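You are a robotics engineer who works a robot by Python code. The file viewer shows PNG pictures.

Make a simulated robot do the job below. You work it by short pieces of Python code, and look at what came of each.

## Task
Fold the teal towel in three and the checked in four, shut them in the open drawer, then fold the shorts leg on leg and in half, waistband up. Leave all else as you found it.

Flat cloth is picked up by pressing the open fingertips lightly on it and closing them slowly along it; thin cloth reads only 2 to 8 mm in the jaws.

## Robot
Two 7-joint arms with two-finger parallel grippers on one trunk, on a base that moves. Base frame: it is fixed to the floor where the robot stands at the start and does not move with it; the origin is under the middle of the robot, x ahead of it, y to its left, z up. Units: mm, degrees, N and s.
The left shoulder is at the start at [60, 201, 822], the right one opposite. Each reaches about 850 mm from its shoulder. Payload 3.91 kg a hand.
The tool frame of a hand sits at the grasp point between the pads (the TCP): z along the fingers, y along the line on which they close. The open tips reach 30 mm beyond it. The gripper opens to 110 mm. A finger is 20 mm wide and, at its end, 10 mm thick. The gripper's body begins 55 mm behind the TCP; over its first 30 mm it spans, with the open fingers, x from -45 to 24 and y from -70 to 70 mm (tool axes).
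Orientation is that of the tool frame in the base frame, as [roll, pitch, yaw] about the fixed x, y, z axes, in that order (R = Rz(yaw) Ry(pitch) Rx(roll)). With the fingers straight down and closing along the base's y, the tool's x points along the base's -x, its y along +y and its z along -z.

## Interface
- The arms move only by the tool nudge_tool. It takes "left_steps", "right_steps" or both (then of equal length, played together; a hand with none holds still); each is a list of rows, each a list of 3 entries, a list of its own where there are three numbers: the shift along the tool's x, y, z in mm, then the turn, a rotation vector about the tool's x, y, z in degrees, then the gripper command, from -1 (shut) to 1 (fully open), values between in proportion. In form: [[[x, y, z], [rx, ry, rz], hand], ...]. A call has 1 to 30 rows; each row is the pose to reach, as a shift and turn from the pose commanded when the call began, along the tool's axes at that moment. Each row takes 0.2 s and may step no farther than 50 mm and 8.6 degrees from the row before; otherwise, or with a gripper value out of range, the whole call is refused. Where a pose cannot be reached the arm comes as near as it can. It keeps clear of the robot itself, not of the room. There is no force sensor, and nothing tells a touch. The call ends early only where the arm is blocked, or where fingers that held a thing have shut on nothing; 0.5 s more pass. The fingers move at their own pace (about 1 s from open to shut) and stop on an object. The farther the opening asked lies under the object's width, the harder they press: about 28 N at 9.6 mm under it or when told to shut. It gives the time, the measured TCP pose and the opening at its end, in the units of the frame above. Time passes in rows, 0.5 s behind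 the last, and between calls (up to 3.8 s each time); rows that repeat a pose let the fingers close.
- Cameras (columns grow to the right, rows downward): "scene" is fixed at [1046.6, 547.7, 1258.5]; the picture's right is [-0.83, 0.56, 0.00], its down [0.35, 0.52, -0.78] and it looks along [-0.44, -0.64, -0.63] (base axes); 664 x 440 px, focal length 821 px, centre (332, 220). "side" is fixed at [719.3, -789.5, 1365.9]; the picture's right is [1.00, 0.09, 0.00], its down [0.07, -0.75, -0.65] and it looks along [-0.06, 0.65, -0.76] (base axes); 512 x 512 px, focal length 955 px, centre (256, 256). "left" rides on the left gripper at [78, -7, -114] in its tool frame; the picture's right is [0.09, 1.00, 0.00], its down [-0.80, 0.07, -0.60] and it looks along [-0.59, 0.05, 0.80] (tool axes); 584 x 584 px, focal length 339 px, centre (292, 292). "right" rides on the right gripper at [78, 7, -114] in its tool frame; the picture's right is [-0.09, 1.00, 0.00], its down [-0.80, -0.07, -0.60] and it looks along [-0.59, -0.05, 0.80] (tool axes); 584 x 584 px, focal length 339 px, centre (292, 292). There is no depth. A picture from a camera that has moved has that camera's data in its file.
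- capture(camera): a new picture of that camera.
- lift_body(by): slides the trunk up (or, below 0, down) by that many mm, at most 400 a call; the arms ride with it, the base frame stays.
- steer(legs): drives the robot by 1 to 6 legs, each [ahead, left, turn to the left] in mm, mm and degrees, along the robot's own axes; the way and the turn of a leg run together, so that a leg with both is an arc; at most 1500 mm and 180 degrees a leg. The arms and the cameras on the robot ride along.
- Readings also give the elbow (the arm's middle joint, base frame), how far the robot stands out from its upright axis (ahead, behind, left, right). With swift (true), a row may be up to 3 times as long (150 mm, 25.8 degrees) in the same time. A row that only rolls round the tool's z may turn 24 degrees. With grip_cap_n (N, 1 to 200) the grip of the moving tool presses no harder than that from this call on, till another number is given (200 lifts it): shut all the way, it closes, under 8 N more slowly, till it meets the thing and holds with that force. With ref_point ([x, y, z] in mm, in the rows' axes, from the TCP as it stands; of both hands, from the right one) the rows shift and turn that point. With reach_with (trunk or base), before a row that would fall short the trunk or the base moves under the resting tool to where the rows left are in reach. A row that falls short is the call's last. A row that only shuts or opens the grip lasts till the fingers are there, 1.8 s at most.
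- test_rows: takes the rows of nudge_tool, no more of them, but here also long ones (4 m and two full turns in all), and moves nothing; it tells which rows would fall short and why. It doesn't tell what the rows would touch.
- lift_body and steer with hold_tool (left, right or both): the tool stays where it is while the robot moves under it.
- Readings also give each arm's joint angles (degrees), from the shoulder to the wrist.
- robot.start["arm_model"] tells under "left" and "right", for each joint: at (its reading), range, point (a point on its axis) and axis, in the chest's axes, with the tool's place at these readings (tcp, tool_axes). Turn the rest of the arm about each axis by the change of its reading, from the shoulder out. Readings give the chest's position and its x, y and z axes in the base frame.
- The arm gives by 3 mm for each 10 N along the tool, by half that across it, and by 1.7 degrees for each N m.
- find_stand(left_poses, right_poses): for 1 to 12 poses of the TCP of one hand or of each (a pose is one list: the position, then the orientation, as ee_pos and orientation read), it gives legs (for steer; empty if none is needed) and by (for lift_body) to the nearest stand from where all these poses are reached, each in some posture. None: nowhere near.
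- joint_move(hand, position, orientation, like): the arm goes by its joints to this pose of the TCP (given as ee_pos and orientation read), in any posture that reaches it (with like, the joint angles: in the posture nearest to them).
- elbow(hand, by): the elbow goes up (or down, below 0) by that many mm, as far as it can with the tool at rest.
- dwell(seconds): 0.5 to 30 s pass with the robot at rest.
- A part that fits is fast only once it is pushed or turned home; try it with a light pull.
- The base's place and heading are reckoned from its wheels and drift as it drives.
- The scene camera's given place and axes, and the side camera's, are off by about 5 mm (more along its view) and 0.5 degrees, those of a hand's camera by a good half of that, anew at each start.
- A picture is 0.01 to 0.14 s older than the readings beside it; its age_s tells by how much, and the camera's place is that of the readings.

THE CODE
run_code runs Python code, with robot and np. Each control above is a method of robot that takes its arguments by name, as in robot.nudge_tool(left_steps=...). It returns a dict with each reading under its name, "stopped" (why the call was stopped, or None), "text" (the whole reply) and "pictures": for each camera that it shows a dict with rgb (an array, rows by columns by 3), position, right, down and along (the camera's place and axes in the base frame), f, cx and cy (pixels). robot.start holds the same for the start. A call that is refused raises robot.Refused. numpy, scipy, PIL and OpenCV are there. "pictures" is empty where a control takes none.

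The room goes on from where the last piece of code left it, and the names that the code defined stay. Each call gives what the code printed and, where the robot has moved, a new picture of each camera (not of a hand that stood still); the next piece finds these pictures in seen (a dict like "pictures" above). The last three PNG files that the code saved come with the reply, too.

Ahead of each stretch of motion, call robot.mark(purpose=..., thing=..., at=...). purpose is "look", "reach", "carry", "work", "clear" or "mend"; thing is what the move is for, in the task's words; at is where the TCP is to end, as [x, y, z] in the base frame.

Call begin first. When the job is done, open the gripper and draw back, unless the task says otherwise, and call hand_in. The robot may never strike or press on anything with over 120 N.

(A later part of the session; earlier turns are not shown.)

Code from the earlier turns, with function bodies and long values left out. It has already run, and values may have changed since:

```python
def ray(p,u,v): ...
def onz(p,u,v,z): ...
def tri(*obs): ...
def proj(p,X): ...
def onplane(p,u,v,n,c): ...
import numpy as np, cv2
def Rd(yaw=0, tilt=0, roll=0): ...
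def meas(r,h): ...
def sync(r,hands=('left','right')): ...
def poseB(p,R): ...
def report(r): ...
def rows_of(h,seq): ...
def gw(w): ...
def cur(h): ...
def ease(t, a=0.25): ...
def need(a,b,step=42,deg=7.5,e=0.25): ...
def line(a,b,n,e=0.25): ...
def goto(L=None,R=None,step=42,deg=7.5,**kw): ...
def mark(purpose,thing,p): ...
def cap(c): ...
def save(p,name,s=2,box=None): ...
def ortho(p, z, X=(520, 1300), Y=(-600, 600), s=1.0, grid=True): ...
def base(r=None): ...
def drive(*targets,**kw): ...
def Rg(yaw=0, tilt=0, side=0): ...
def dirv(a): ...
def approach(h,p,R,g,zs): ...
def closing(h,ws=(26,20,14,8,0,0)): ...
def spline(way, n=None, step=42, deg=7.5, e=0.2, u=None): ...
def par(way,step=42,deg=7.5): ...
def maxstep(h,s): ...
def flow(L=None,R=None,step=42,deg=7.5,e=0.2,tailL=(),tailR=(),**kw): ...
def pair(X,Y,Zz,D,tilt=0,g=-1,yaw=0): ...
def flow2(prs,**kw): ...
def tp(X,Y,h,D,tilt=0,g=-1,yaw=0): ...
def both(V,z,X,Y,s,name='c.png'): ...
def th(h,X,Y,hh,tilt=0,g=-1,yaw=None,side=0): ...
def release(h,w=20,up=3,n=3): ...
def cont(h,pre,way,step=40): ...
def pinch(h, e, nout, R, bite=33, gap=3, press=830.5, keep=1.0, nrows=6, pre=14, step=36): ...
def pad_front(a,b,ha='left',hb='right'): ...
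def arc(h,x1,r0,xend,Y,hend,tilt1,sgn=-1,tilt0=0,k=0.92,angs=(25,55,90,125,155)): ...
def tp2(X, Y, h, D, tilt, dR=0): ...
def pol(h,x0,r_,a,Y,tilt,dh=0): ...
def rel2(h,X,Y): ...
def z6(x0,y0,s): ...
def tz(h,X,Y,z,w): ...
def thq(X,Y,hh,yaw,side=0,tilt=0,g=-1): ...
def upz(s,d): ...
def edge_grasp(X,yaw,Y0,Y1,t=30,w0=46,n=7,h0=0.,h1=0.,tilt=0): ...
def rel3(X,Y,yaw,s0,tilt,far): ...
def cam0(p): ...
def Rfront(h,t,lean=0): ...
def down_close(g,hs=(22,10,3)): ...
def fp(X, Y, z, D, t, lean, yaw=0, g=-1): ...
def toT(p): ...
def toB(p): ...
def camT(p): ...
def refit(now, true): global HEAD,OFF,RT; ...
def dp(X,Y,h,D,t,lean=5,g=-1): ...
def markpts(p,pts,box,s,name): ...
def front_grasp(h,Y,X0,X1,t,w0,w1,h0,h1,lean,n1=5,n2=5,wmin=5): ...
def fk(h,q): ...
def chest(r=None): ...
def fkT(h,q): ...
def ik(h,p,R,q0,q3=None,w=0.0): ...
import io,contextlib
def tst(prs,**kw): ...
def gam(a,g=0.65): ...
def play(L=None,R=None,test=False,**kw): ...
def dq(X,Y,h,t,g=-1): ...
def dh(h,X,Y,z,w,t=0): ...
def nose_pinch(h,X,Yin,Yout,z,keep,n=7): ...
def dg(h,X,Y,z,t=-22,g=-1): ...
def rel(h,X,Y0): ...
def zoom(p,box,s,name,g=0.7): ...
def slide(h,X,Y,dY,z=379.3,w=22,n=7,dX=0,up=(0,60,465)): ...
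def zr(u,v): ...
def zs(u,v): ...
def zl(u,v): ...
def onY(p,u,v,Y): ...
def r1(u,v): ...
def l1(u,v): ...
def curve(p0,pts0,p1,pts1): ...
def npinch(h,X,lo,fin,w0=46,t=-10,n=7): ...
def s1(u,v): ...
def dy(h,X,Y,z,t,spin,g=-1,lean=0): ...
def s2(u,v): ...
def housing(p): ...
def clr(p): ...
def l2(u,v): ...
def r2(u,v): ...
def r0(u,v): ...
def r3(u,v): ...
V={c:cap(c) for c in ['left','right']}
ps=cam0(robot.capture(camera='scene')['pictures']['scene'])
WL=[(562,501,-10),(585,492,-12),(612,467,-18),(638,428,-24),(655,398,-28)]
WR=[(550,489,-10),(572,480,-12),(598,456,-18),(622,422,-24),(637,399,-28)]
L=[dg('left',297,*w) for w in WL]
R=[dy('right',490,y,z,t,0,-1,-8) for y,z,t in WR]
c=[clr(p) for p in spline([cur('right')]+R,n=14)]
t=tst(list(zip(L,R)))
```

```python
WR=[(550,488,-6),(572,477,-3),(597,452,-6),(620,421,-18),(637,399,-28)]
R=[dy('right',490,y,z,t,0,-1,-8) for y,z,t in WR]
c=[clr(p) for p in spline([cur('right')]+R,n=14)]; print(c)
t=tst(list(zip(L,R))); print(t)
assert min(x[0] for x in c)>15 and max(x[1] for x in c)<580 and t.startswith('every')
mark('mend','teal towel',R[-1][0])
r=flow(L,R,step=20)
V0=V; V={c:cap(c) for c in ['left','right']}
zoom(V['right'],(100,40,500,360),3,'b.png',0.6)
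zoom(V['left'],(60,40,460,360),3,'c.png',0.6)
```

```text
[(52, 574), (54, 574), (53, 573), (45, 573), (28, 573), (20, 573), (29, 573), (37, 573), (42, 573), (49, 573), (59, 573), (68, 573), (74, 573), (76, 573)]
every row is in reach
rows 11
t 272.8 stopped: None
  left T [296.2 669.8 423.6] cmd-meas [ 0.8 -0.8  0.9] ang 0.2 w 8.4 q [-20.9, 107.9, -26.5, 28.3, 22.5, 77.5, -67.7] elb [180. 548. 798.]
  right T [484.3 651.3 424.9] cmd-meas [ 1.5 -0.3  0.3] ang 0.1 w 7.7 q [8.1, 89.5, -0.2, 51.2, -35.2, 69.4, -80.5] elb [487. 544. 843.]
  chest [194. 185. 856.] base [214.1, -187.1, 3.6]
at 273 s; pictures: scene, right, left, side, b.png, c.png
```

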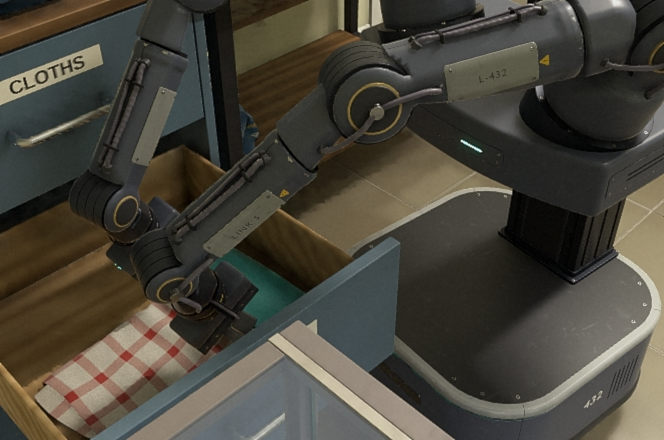

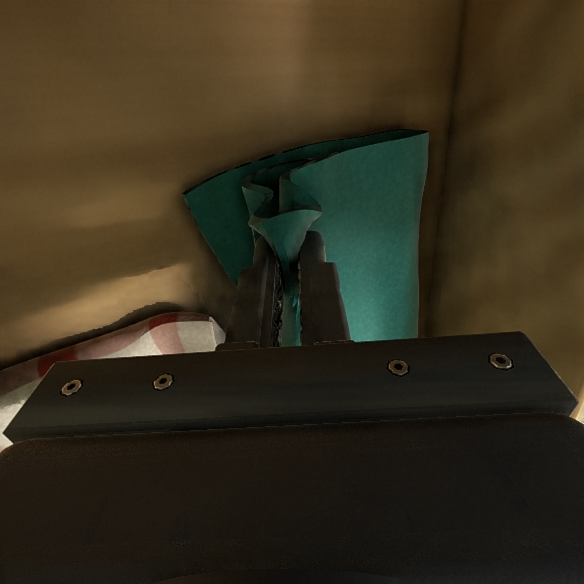

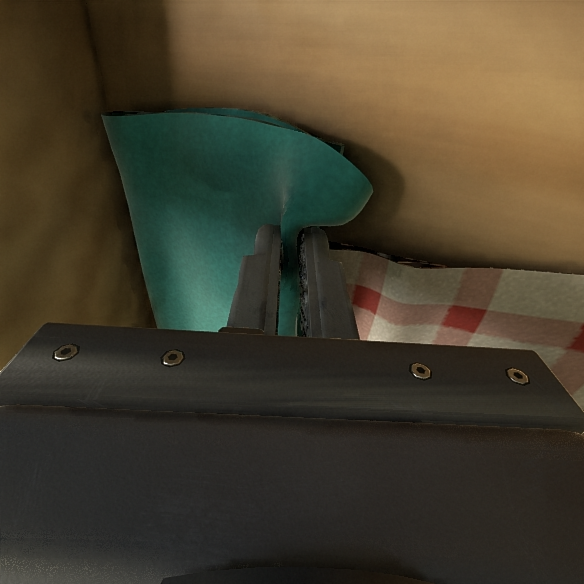

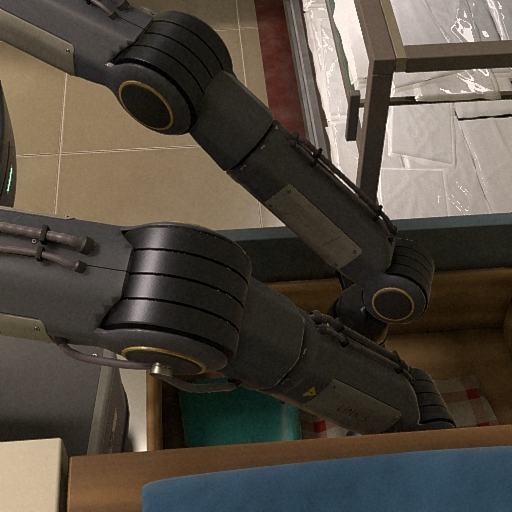

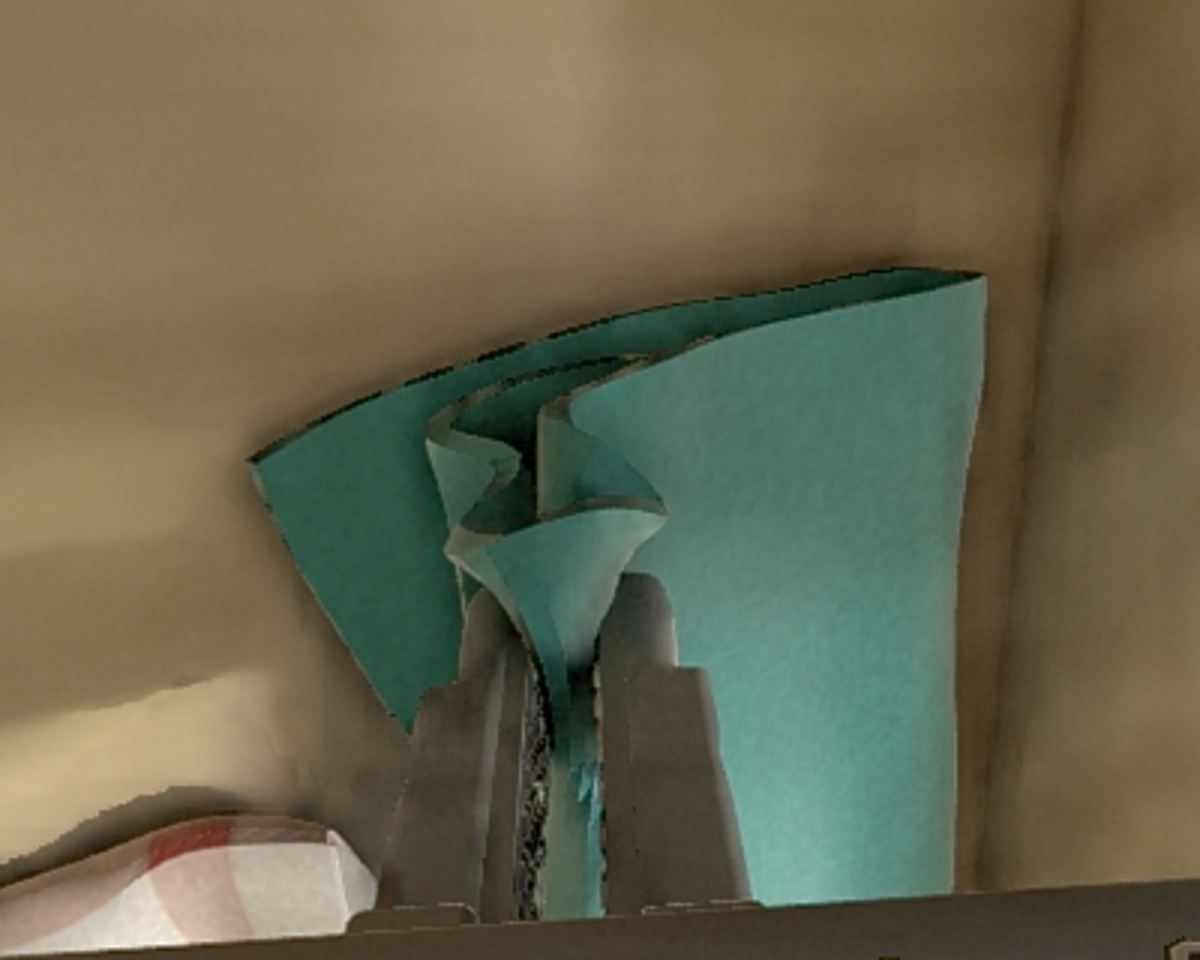

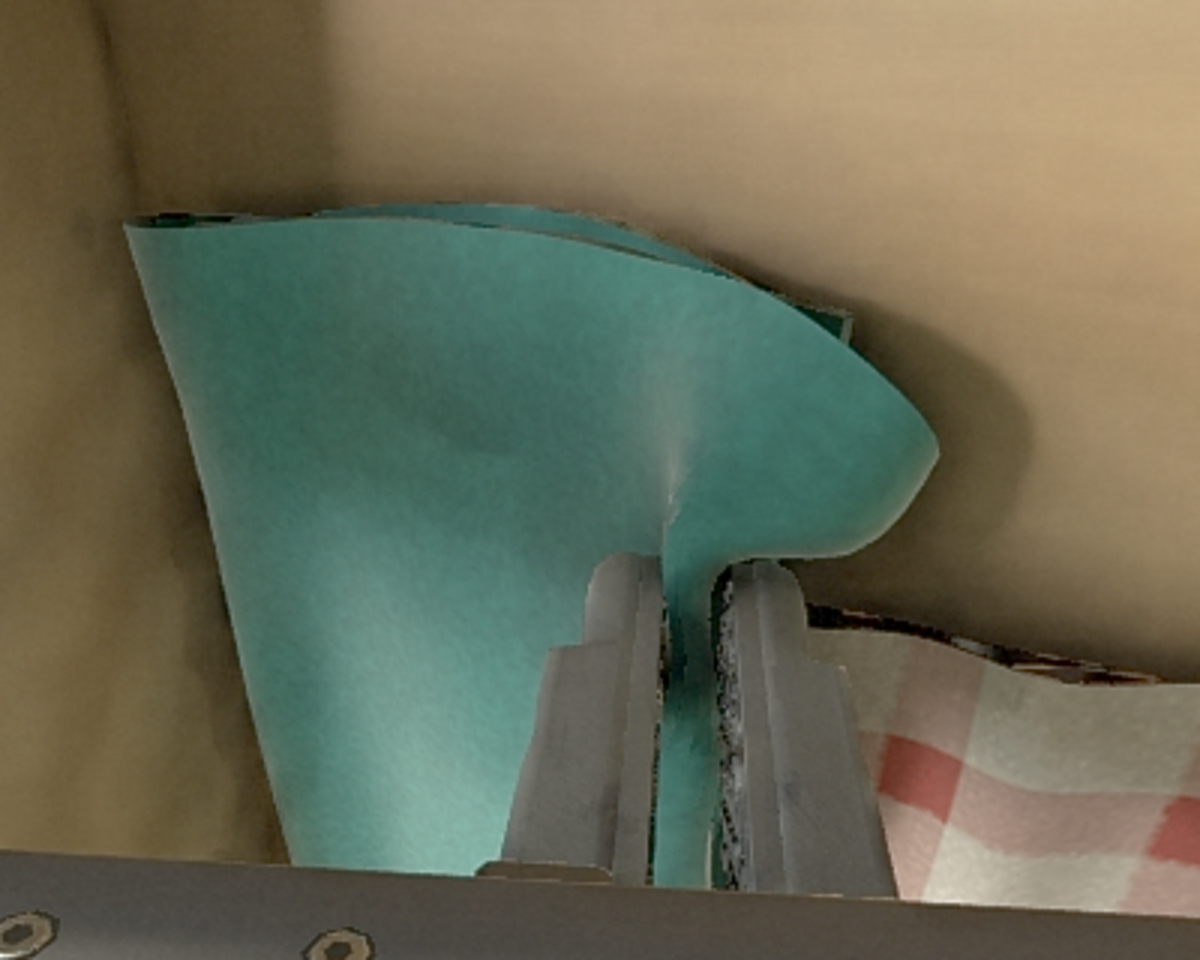

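```python
def rear(h,X,Y,z,t,w,lean=0):
    # (Y,z): tip of the finger on the near (-Y) side
    a=np.radians(-t); ww=max(w,8)
    return dy(h,X,Y+ww/2*np.cos(a),z-ww/2*np.sin(a),t,0,gw(w) if w>0 else -1,lean)
RR=[(637,397,-32,0),(639,393,-36,0),(639,394,-35,13),(640,396,-32,22),(642,399,-27,32),(646,402,-21,42),(653,404,-16,46),(661,406,-12,46),(667,413,-9,46),(667,430,-6,46),(658,450,-3,46),(645,464,0,46)]
LL=[(651,398,-28,0),(651,395,-28,0),(651,394.5,-28,0),(651,395,-28,0),(651,396,-27,13),(652,398,-24,22),(653,402,-19,32),(655,408,-14,40),(656,418,-10,44),(654,434,-6,46),(650,452,-3,46),(645,464,0,46)]
R=[rear('right',490-(0 if i<9 else 6*(i-8)),*a,lean=-8*(1 if i<9 else (11-i)/3)) for i,a in enumerate(RR)]; L=[rear('left',297+(0 if i<9 else 1.5*(i-8)),*a) for i,a in enumerate(LL)]
c=[clr(p) for p in R]; print(c)
t=play(L,R,test=True)['text'][:150]; print(t)
assert min(x[0] for x in c)>12 and max(x[1] for x in c)<580 and t.startswith('every')
mark('mend','teal towel',R[-1][0])
r=play(L,R)
V0=V; V={c:cap(c) for c in ['left','right']}
zoom(V['right'],(130,40,530,360),3,'b.png',0.6)
both(V,380,(200,580),(490,950),1.5)
ps=cam0(robot.capture(camera='scene')['pictures']['scene']); zoom(ps,(20,240,310,440),4.5,'a.png')
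```

```text
[(84, 573), (94, 573), (93, 573), (89, 573), (82, 573), (75, 573), (69, 573), (65, 573), (57, 573), (43, 574), (27, 575), (18, 575)]
every row is in reach
every row is in reach
t 275.9 stopped: None
  left T [299.9 668.4 493. ] cmd-meas [ 1.6 -0.4  1. ] ang 0.1 w 46.4 q [-41.0, 86.5, -30.1, 73.1, 23.9, 36.0, -68.5] elb [231. 496. 951.]
  right T [470.9 669.  494. ] cmd-meas [ 1.1 -1.   0. ] ang 0.2 w 45.8 q [8.3, 66.8, 0.0, 84.6, -39.8, 31.8, -70.8] elb [526. 512. 966.]
  chest [194. 185. 856.] base [214.1, -187.1, 3.6]
at 276 s; pictures: scene, right, left, side, b.png, c.png, a.png
```

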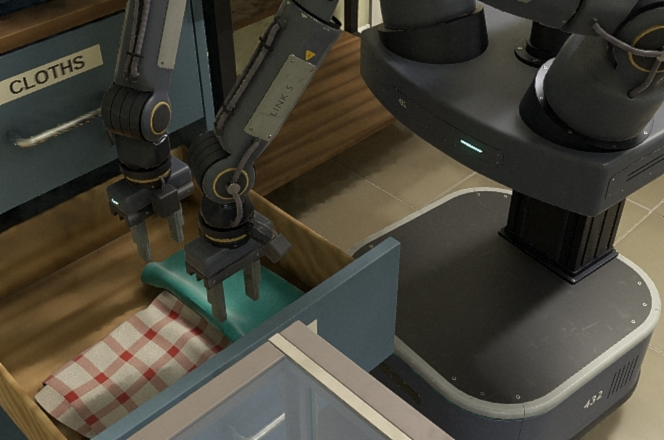

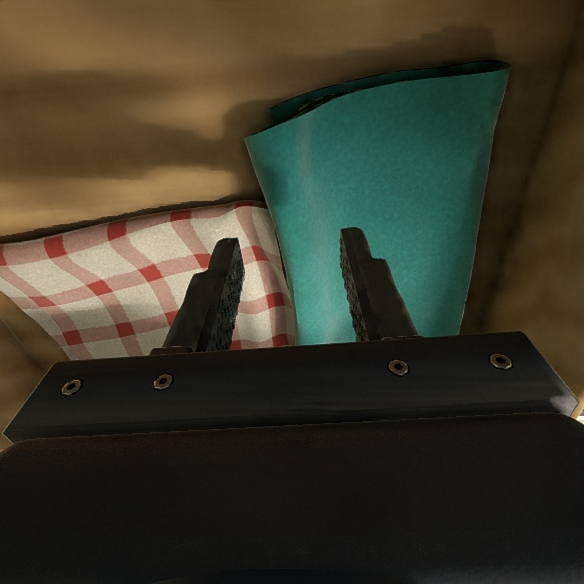

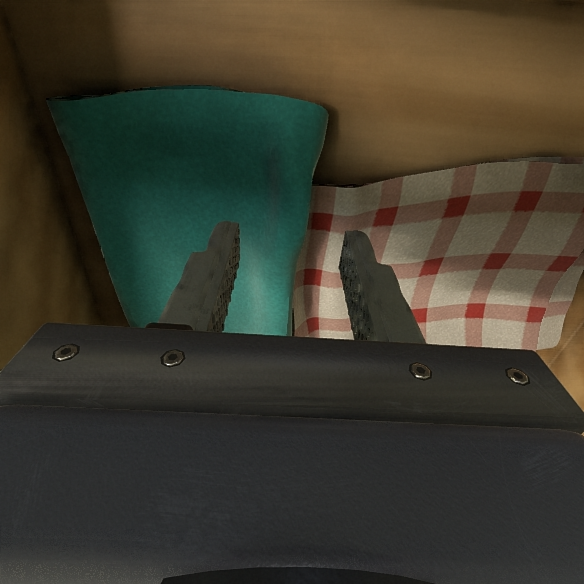

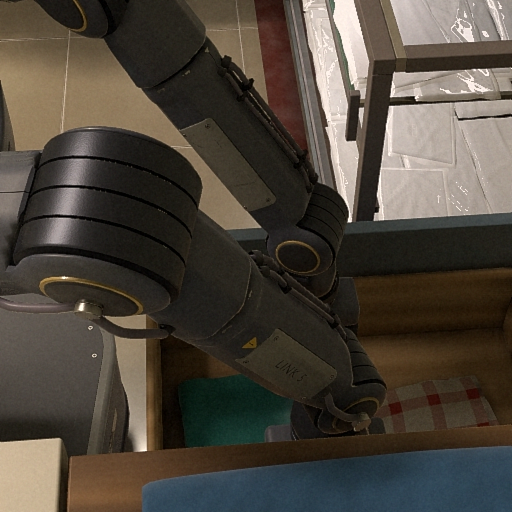

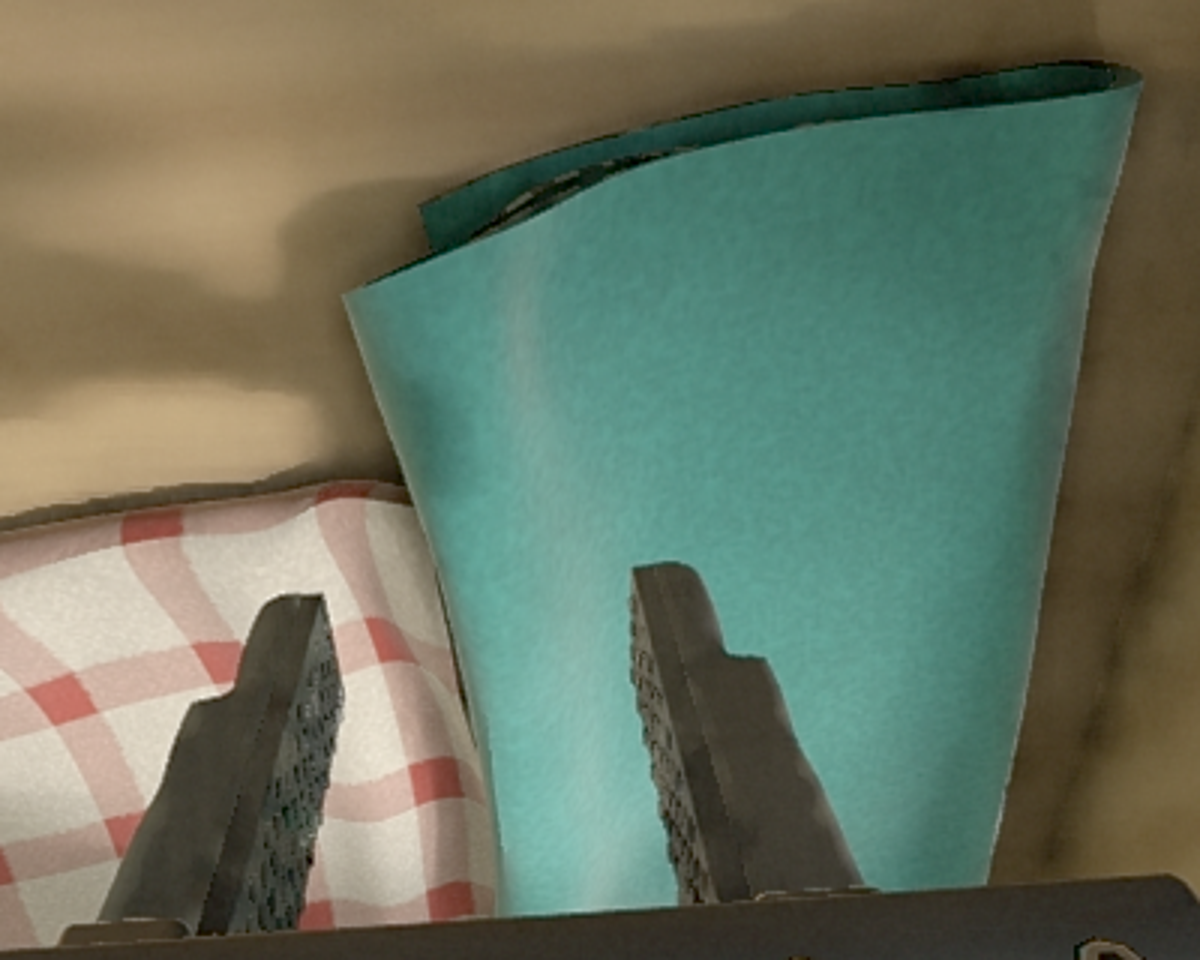

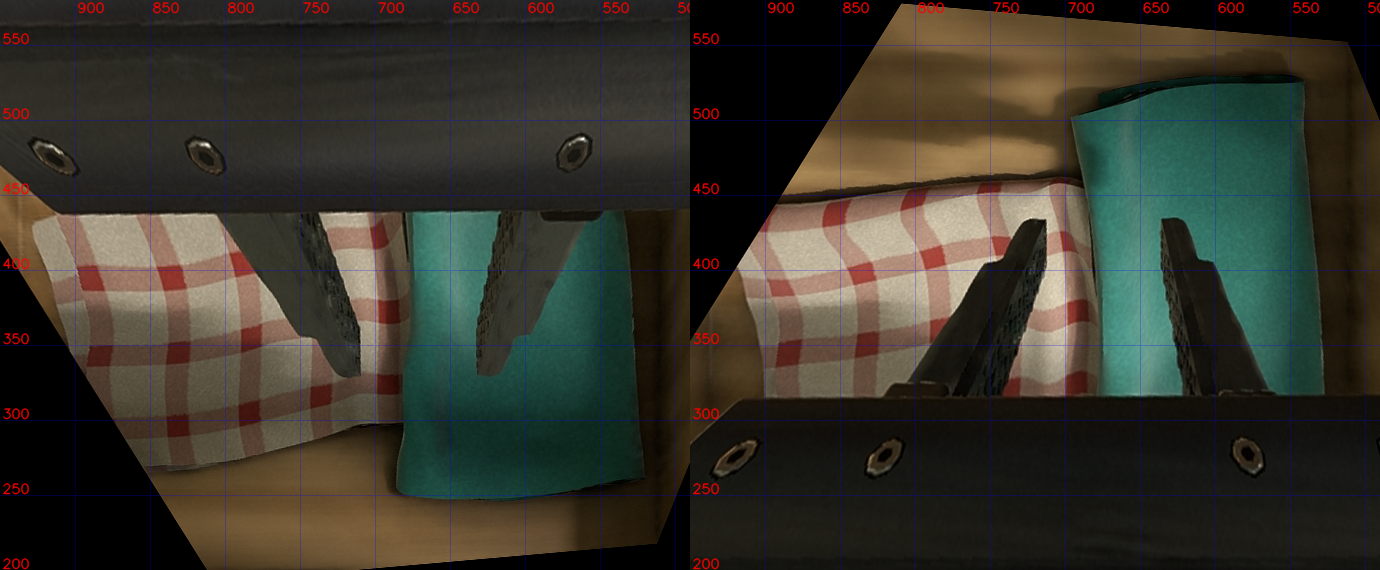

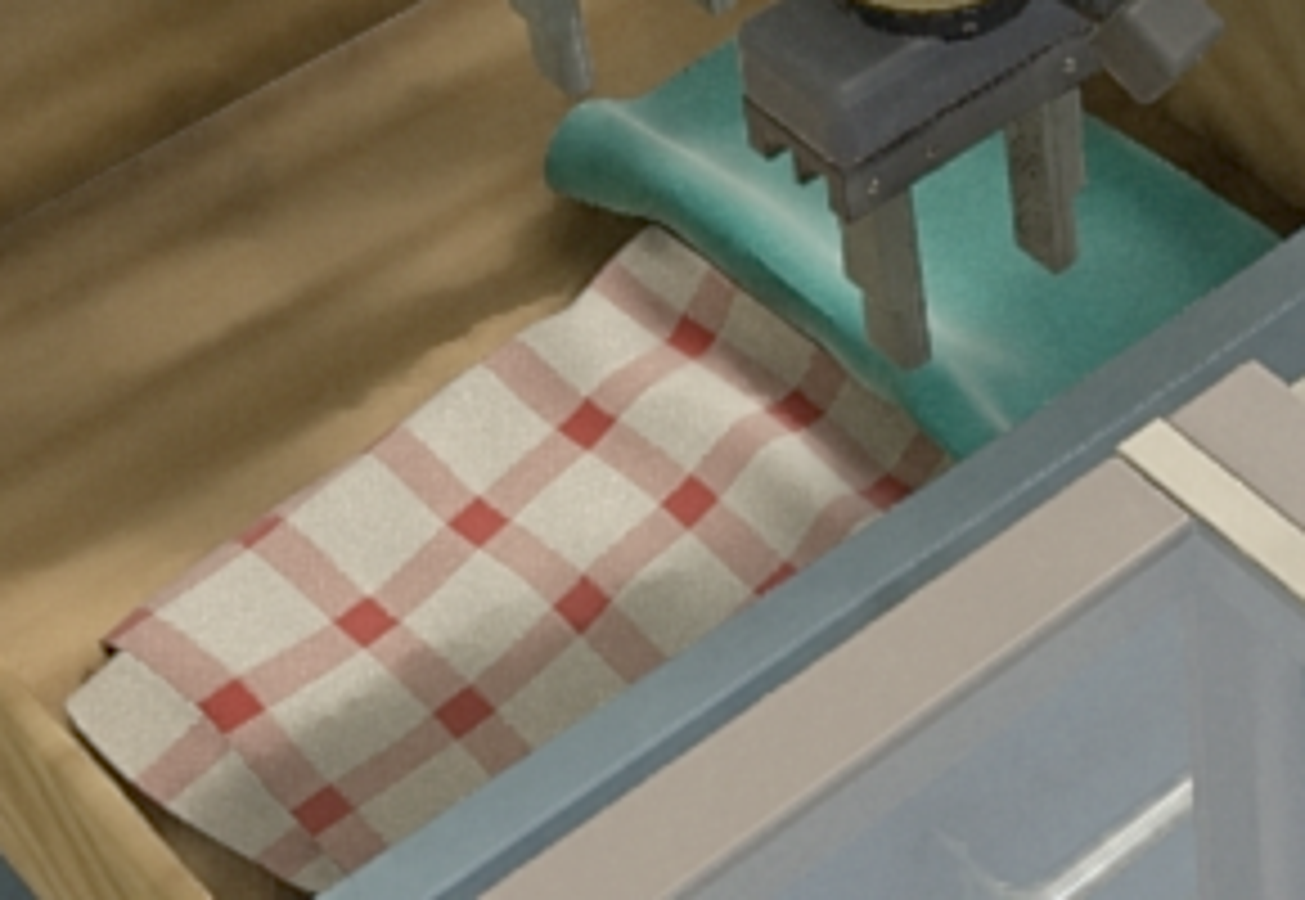

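```python
zoom(V['right'],(235,60,415,150),7.5,'b.png',0.45)
def s3(u,v): return (ps,20+u/4.5,240+v/4.5)
print('nose',tri(r1(343,296),s3(545,165)))
for uv in [(420,207),(490,225),(580,172),(695,148),(810,125),(1142,80)]: print(uv,onz(*r1(*uv),378).round(0))
zoom(V['left'],(40,70,350,130),4.5,'c.png',0.45)
```

```text
nose (array([506. , 693.5, 399.3]), [0.2, 0.2])
(420, 207) [517. 678. 378.]
(490, 225) [512. 664. 378.]
(580, 172) [520. 646. 378.]
(695, 148) [522. 624. 378.]
(810, 125) [524. 602. 378.]
(1142, 80) [526. 540. 378.]
at 276 s; pictures: b.png, c.png
```

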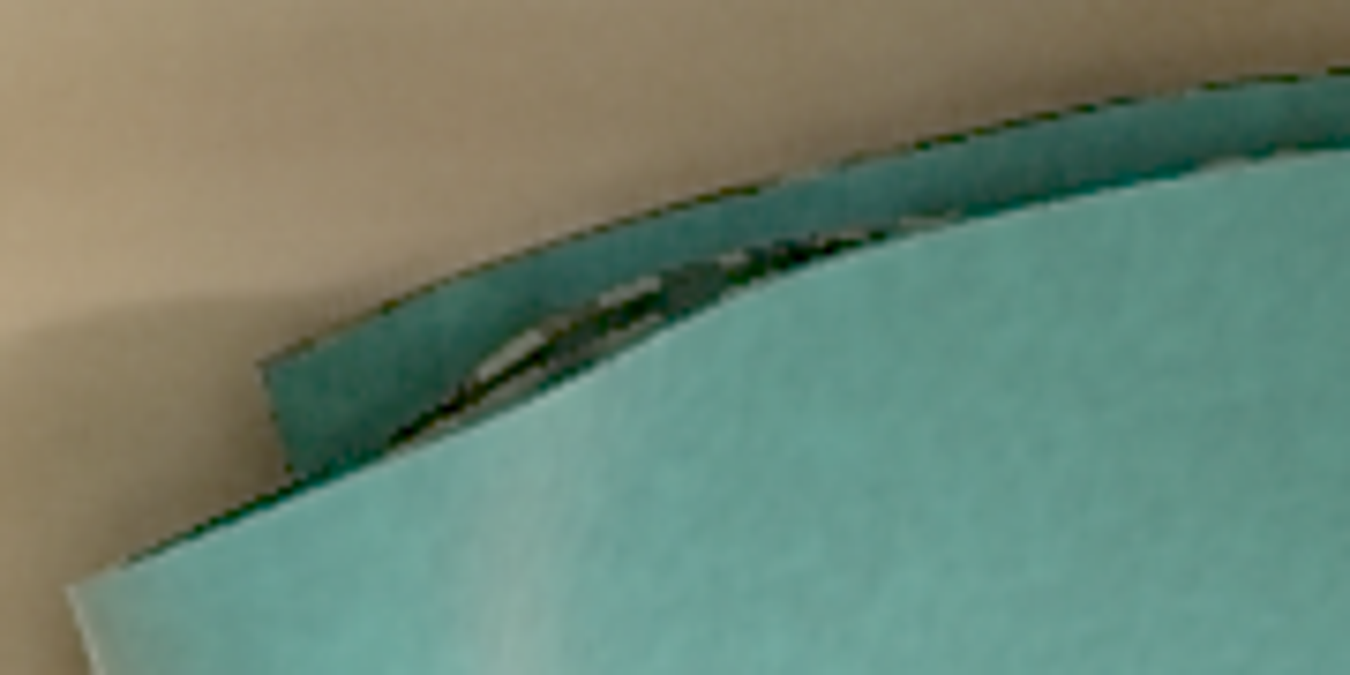

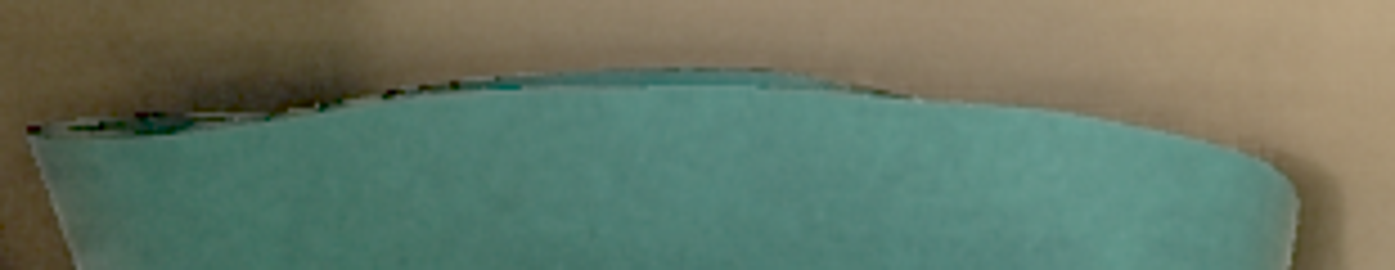

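```python
def lp(X,Y,z,lean,g=-1): return dy('left',X,Y,z,0,0,g,lean)
L=[lp(301,665,540,0,gw(30)),lp(270,660,600,8),lp(190,655,612,28),lp(135,652,580,46),lp(140,650,530,54),lp(150,650,515,55)]
R=[dh('right',445,640,480,46),dh('right',425,600,530,46),dh('right',425,570,600,46),dh('right',435,550,670,46),dh('right',445,535,725,46),dh('right',448,530,745,46)]
print(L[-1][1].round(2))
print([clr(p) for p in spline([cur('right')]+R,n=14)])
print(tst(list(zip(L,R))))
with contextlib.redirect_stdout(io.StringIO()):
    t=play(L+[lp(350,650,515,55),lp(588,650,515,55)],R+[R[-1],R[-1]],test=True)
print(t['text'][:300])
ps=cam0(robot.capture(camera='scene')['pictures']['scene']); pd=cam0(robot.capture(camera='side')['pictures']['side'])
im=ps['rgb'].copy()
for X_ in (585,590,595):
    for Y_ in (494.5,700):
        u=proj(ps,[X_,Y_,562]); cv2.circle(im,(int(u[0]),int(u[1])),1,(255,0,0),-1)
zoom({'rgb':im},(0,60,260,260),5,'a.png',0.6)
```

```text
[[-0.6  0.   0.8]
 [ 0.   1.   0. ]
 [-0.8  0.  -0.6]]
[(17, 571), (11, 559), (6, 545), (18, 534), (32, 528), (44, 528), (66, 528), (91, 529), (118, 533), (146, 538), (174, 543), (200, 548), (215, 550), (221, 551)]
every row is in reach
every row is in reach
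at 276 s; pictures: scene, side, a.png
```

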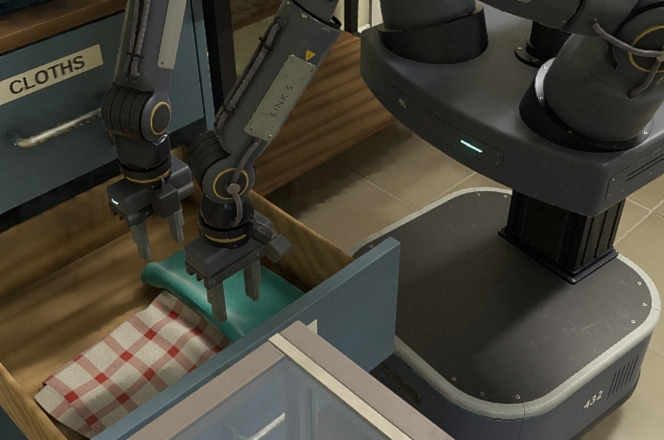

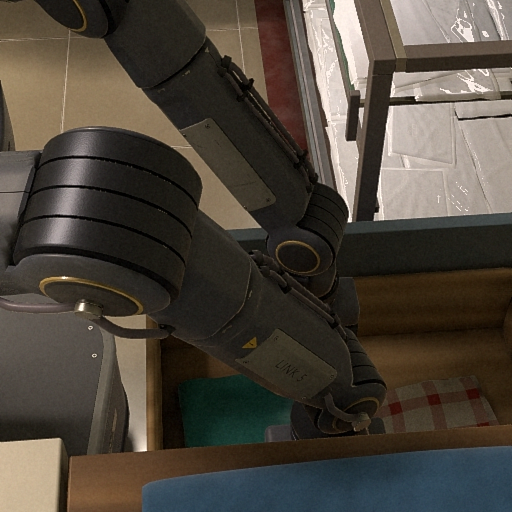

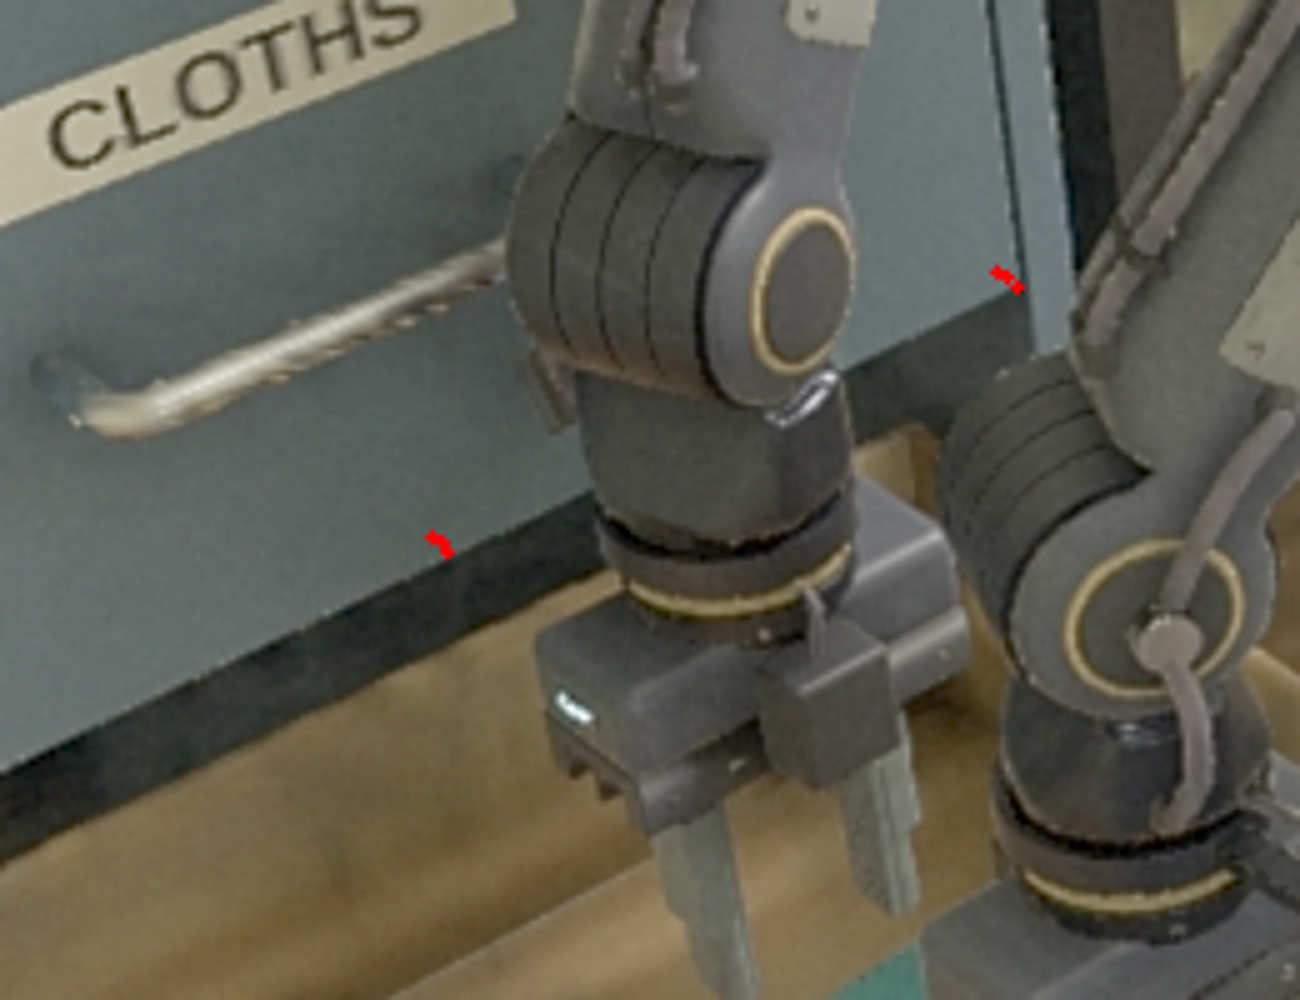

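```python
im=ps['rgb'].copy()
for h,col in (('left',(255,0,0)),('right',(255,255,0))):
    c=cur(h)
    for q in [(78,0,-114),(0,0,30),(-45,0,-100),(0,62,-60),(0,-62,-60)]:
        P=c[0]+c[1]@np.array(q); u=proj(ps,P); cv2.circle(im,(int(u[0]),int(u[1])),2 if q[0]==78 else 1,col,-1); print(h,q,P.round(0),u.round(0))
zoom({'rgb':im},(60,90,320,340),4.5,'a.png',0.6)
```

```text
left (78, 0, -114) [224. 668. 608.] [269. 254.]
left (0, 0, 30) [302. 668. 464.] [236. 307.]
left (-45, 0, -100) [346. 668. 594.] [206. 217.]
left (0, 62, -60) [302. 730. 554.] [192. 280.]
left (0, -62, -60) [302. 606. 554.] [267. 235.]
right (78, 0, -114) [550. 668. 608.] [117. 145.]
right (0, 0, 30) [472. 668. 464.] [163. 248.]
right (-45, 0, -100) [427. 668. 594.] [169. 190.]
right (0, 62, -60) [472. 606. 554.] [190. 181.]
right (0, -62, -60) [472. 730. 554.] [116. 219.]
at 276 s; pictures: a.png
```

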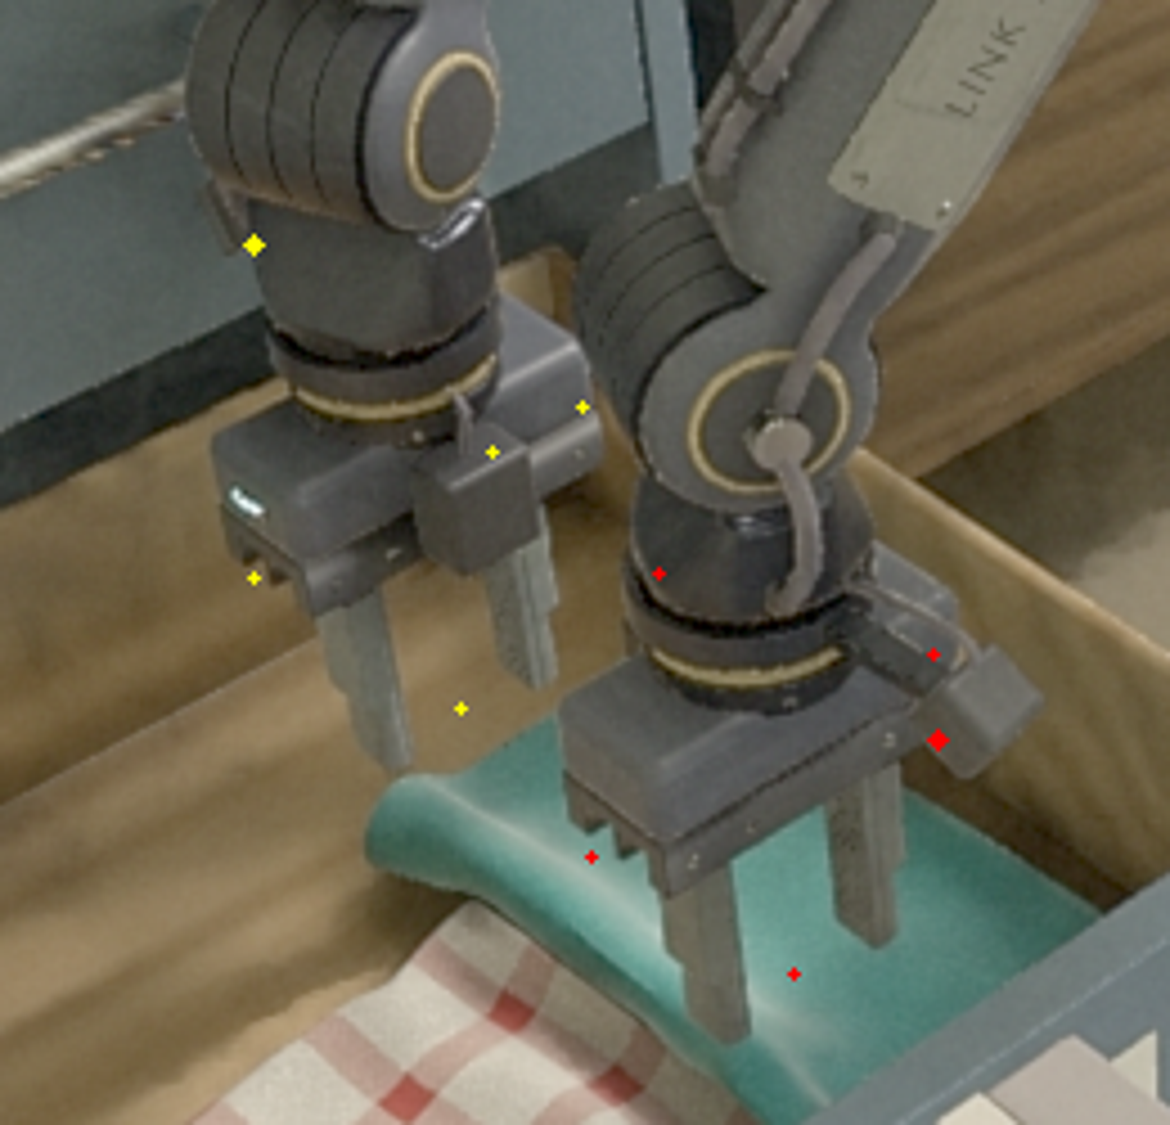

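```python
L=[lp(298,665,540,0,gw(30)),lp(268,660,600,8),lp(190,655,612,28),lp(135,652,582,46),lp(138,650,532,54),lp(150,650,515,55)]
R=[dh('right',438,640,472,46),dh('right',425,600,530,46),dh('right',425,570,600,46),dh('right',435,550,670,46),dh('right',445,535,725,46),dh('right',448,530,745,46)]
c=[clr(p) for p in spline([cur('right')]+R,n=14)]; print(c); assert min(x[0] for x in c)>11
mark('reach','drawer',L[-1][0])
r=flow(L,R)
```

```text
[(18, 570), (16, 555), (14, 540), (20, 532), (31, 528), (42, 528), (63, 528), (89, 528), (116, 532), (144, 538), (173, 543), (199, 548), (215, 550), (221, 551)]
rows 14
t 279.8 stopped: None
  left T [123.8 651.1 531.8] cmd-meas [ 1.6 -1.1  0.4] ang 0.3 w 0.0 q [31.6, 67.4, 11.7, 95.6, 41.6, 35.4, -148.4] elb [-164.  555.  923.]
  right T [447.  530.3 774. ] cmd-meas [ 1.  -0.3  1. ] ang 0.2 w 45.8 q [-0.8, 14.6, 6.2, 117.5, -26.9, 53.6, -73.2] elb [ 521.  288. 1165.]
  chest [193. 185. 857.] base [214.1, -187.1, 3.6]
at 280 s; pictures: scene, right, left, side
```

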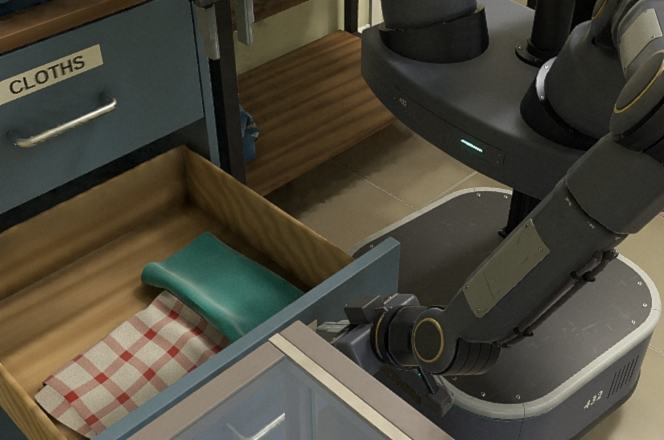

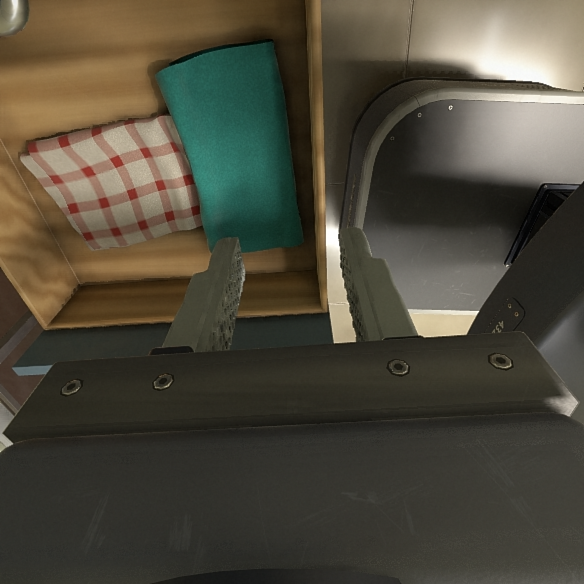

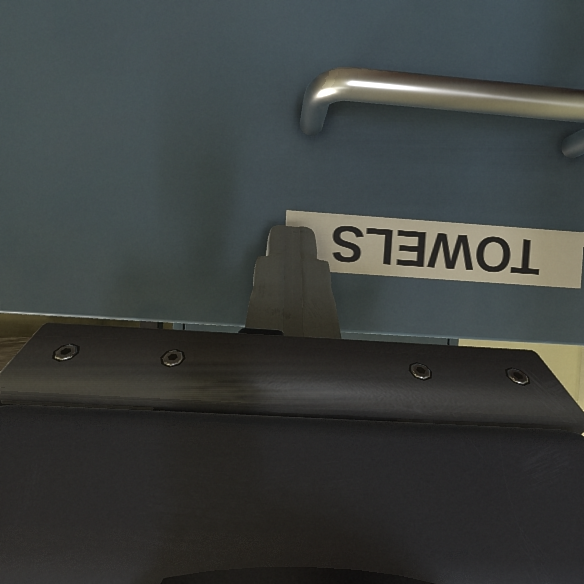

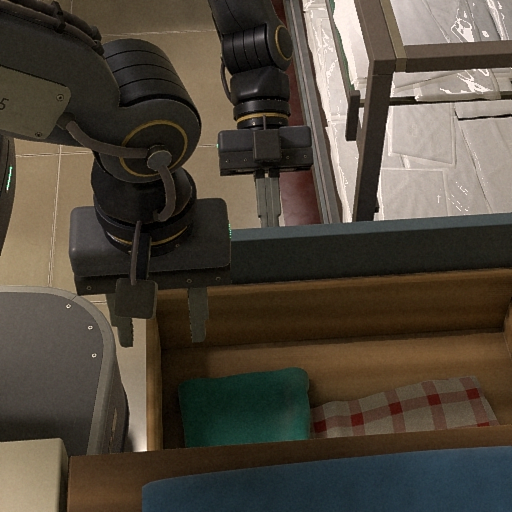

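```python
xs=[154,160,168,181,200,226,258,294,332,370,408,444,477,506,530,549,562,571,577,580.5,583,584]
L=[lp(x,650,515,55) for x in xs]
mark('work','drawer',L[-1][0])
r=play(L,None)
ps=cam0(robot.capture(camera='scene')['pictures']['scene']); zoom(ps,(0,60,330,330),4,'a.png',0.6)
```

```text
t 284.5 stopped: None
  left T [553.3 650.5 531.1] cmd-meas [ 6.1 -0.5  1.1] ang 0.6 w 0.0 q [-22.6, 97.6, 14.2, 53.1, 54.7, 19.8, -116.5] elb [174. 558. 860.]
  right T [446.9 530.5 774.2] cmd-meas [ 1.1 -0.5  0.8] ang 0.2 w 45.8 q [-0.8, 14.7, 6.2, 117.5, -26.9, 53.6, -73.1] elb [ 520.  289. 1165.]
  chest [193. 184. 857.] base [214.0, -186.9, 3.6]
at 284 s; pictures: scene, left, side, a.png
```

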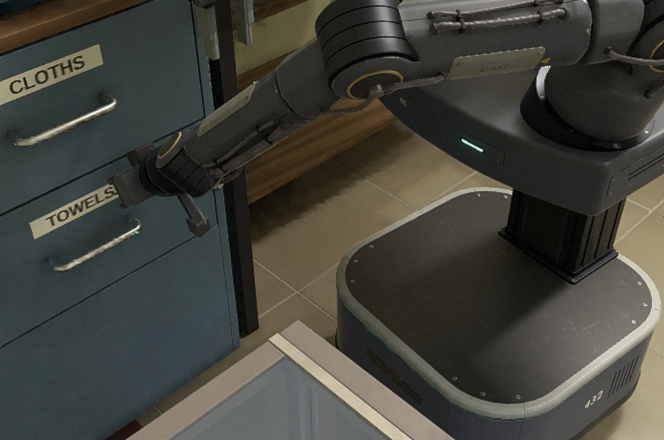

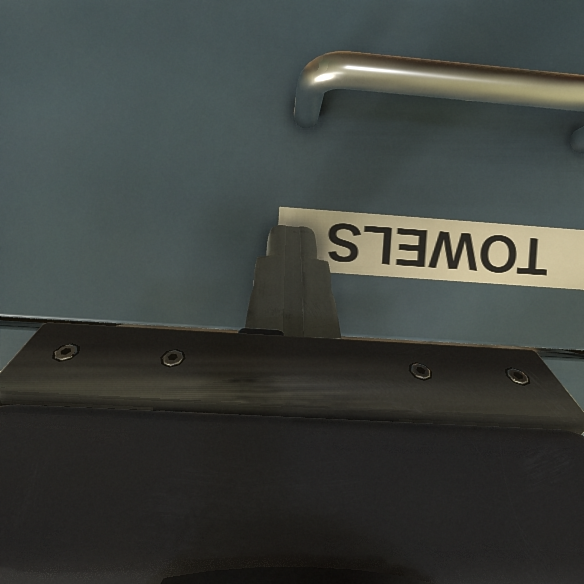

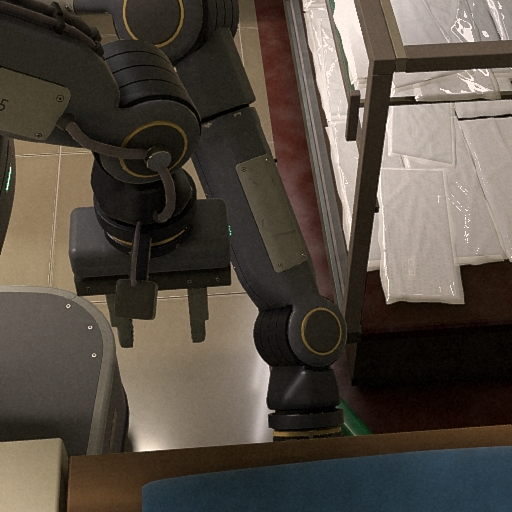

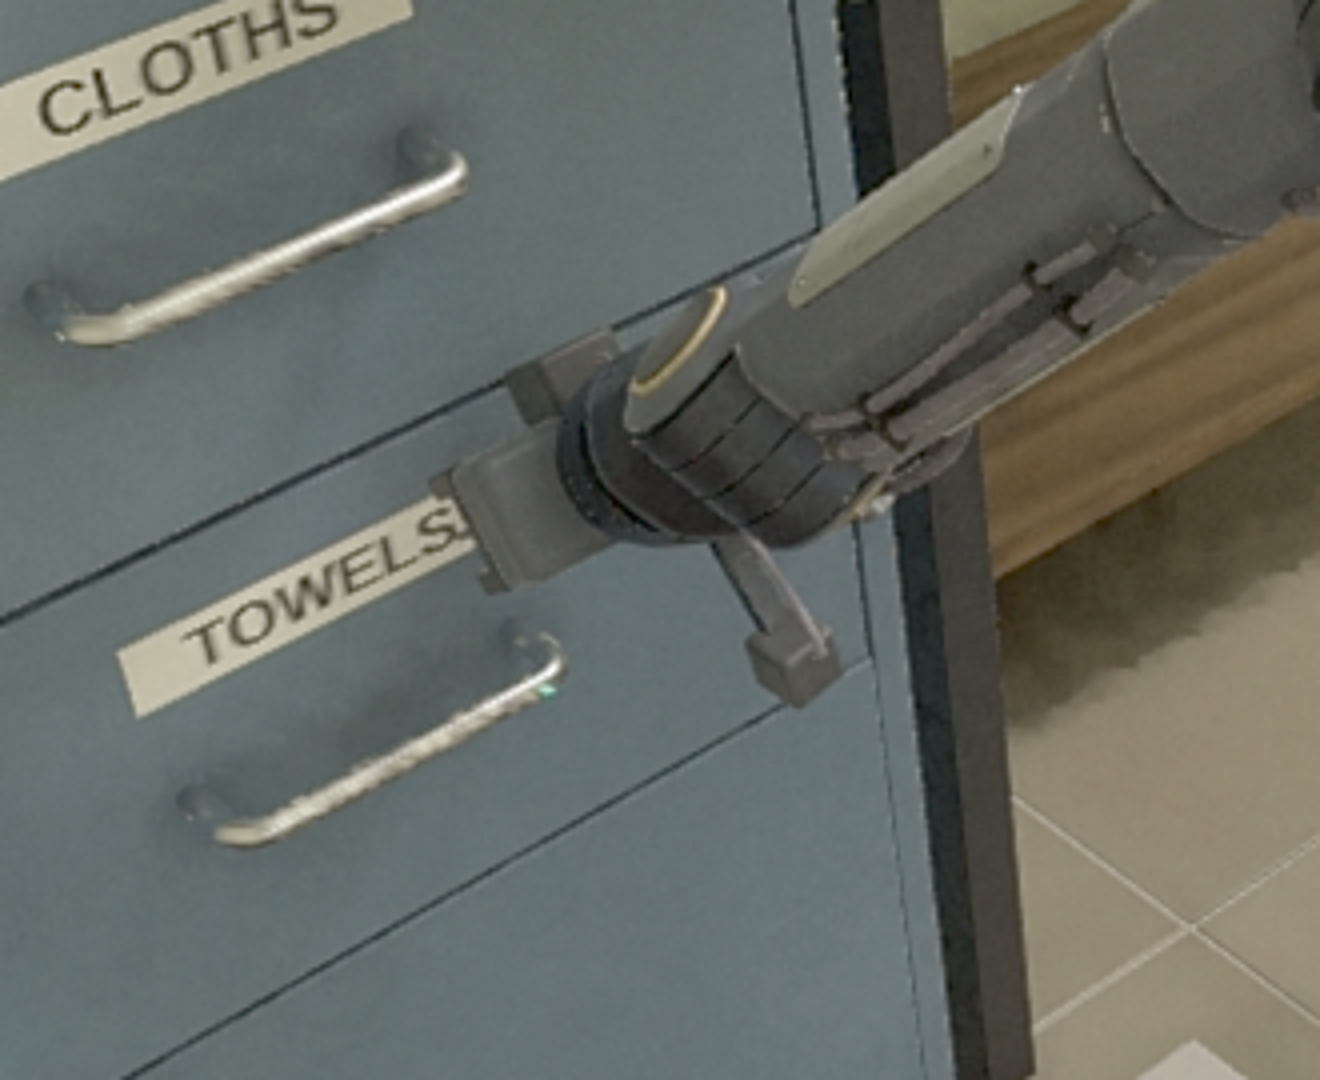

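```python
def ispic(x): return isinstance(x,dict) and 'rgb' in x and 'position' in x
found=[]
for k,v in list(globals().items()):
    if ispic(v): found.append((k,v))
    elif isinstance(v,dict):
        for k2,v2 in v.items():
            if ispic(v2): found.append((f'{k}[{k2!r}]',v2))
    elif isinstance(v,(list,tuple)):
        for i,v2 in enumerate(v):
            if ispic(v2): found.append((f'{k}[{i}]',v2))
good=[]
for n_,p in found:
    d=np.array([950,225,820])-np.array(p['position'])
    if d@np.array(p['along'])>50:
        u=proj(p,[950,225,820])
        if p['rgb'].shape[0]==584 and 0<u[0]<584 and 0<u[1]<340: good.append((n_,p)); print(n_,np.round(p['position']),u.round())
```

```text
V1['right'] [ 360. -183. 1251.] [496. 263.]
V1['left'] [ 352.  202. 1250.] [280. 278.]
V2['left'] [ 589.   17. 1250.] [410. 202.]
V4['right'] [ 784. -257. 1392.] [416. 313.]
at 284 s; pictures: none, as the robot has not moved
```

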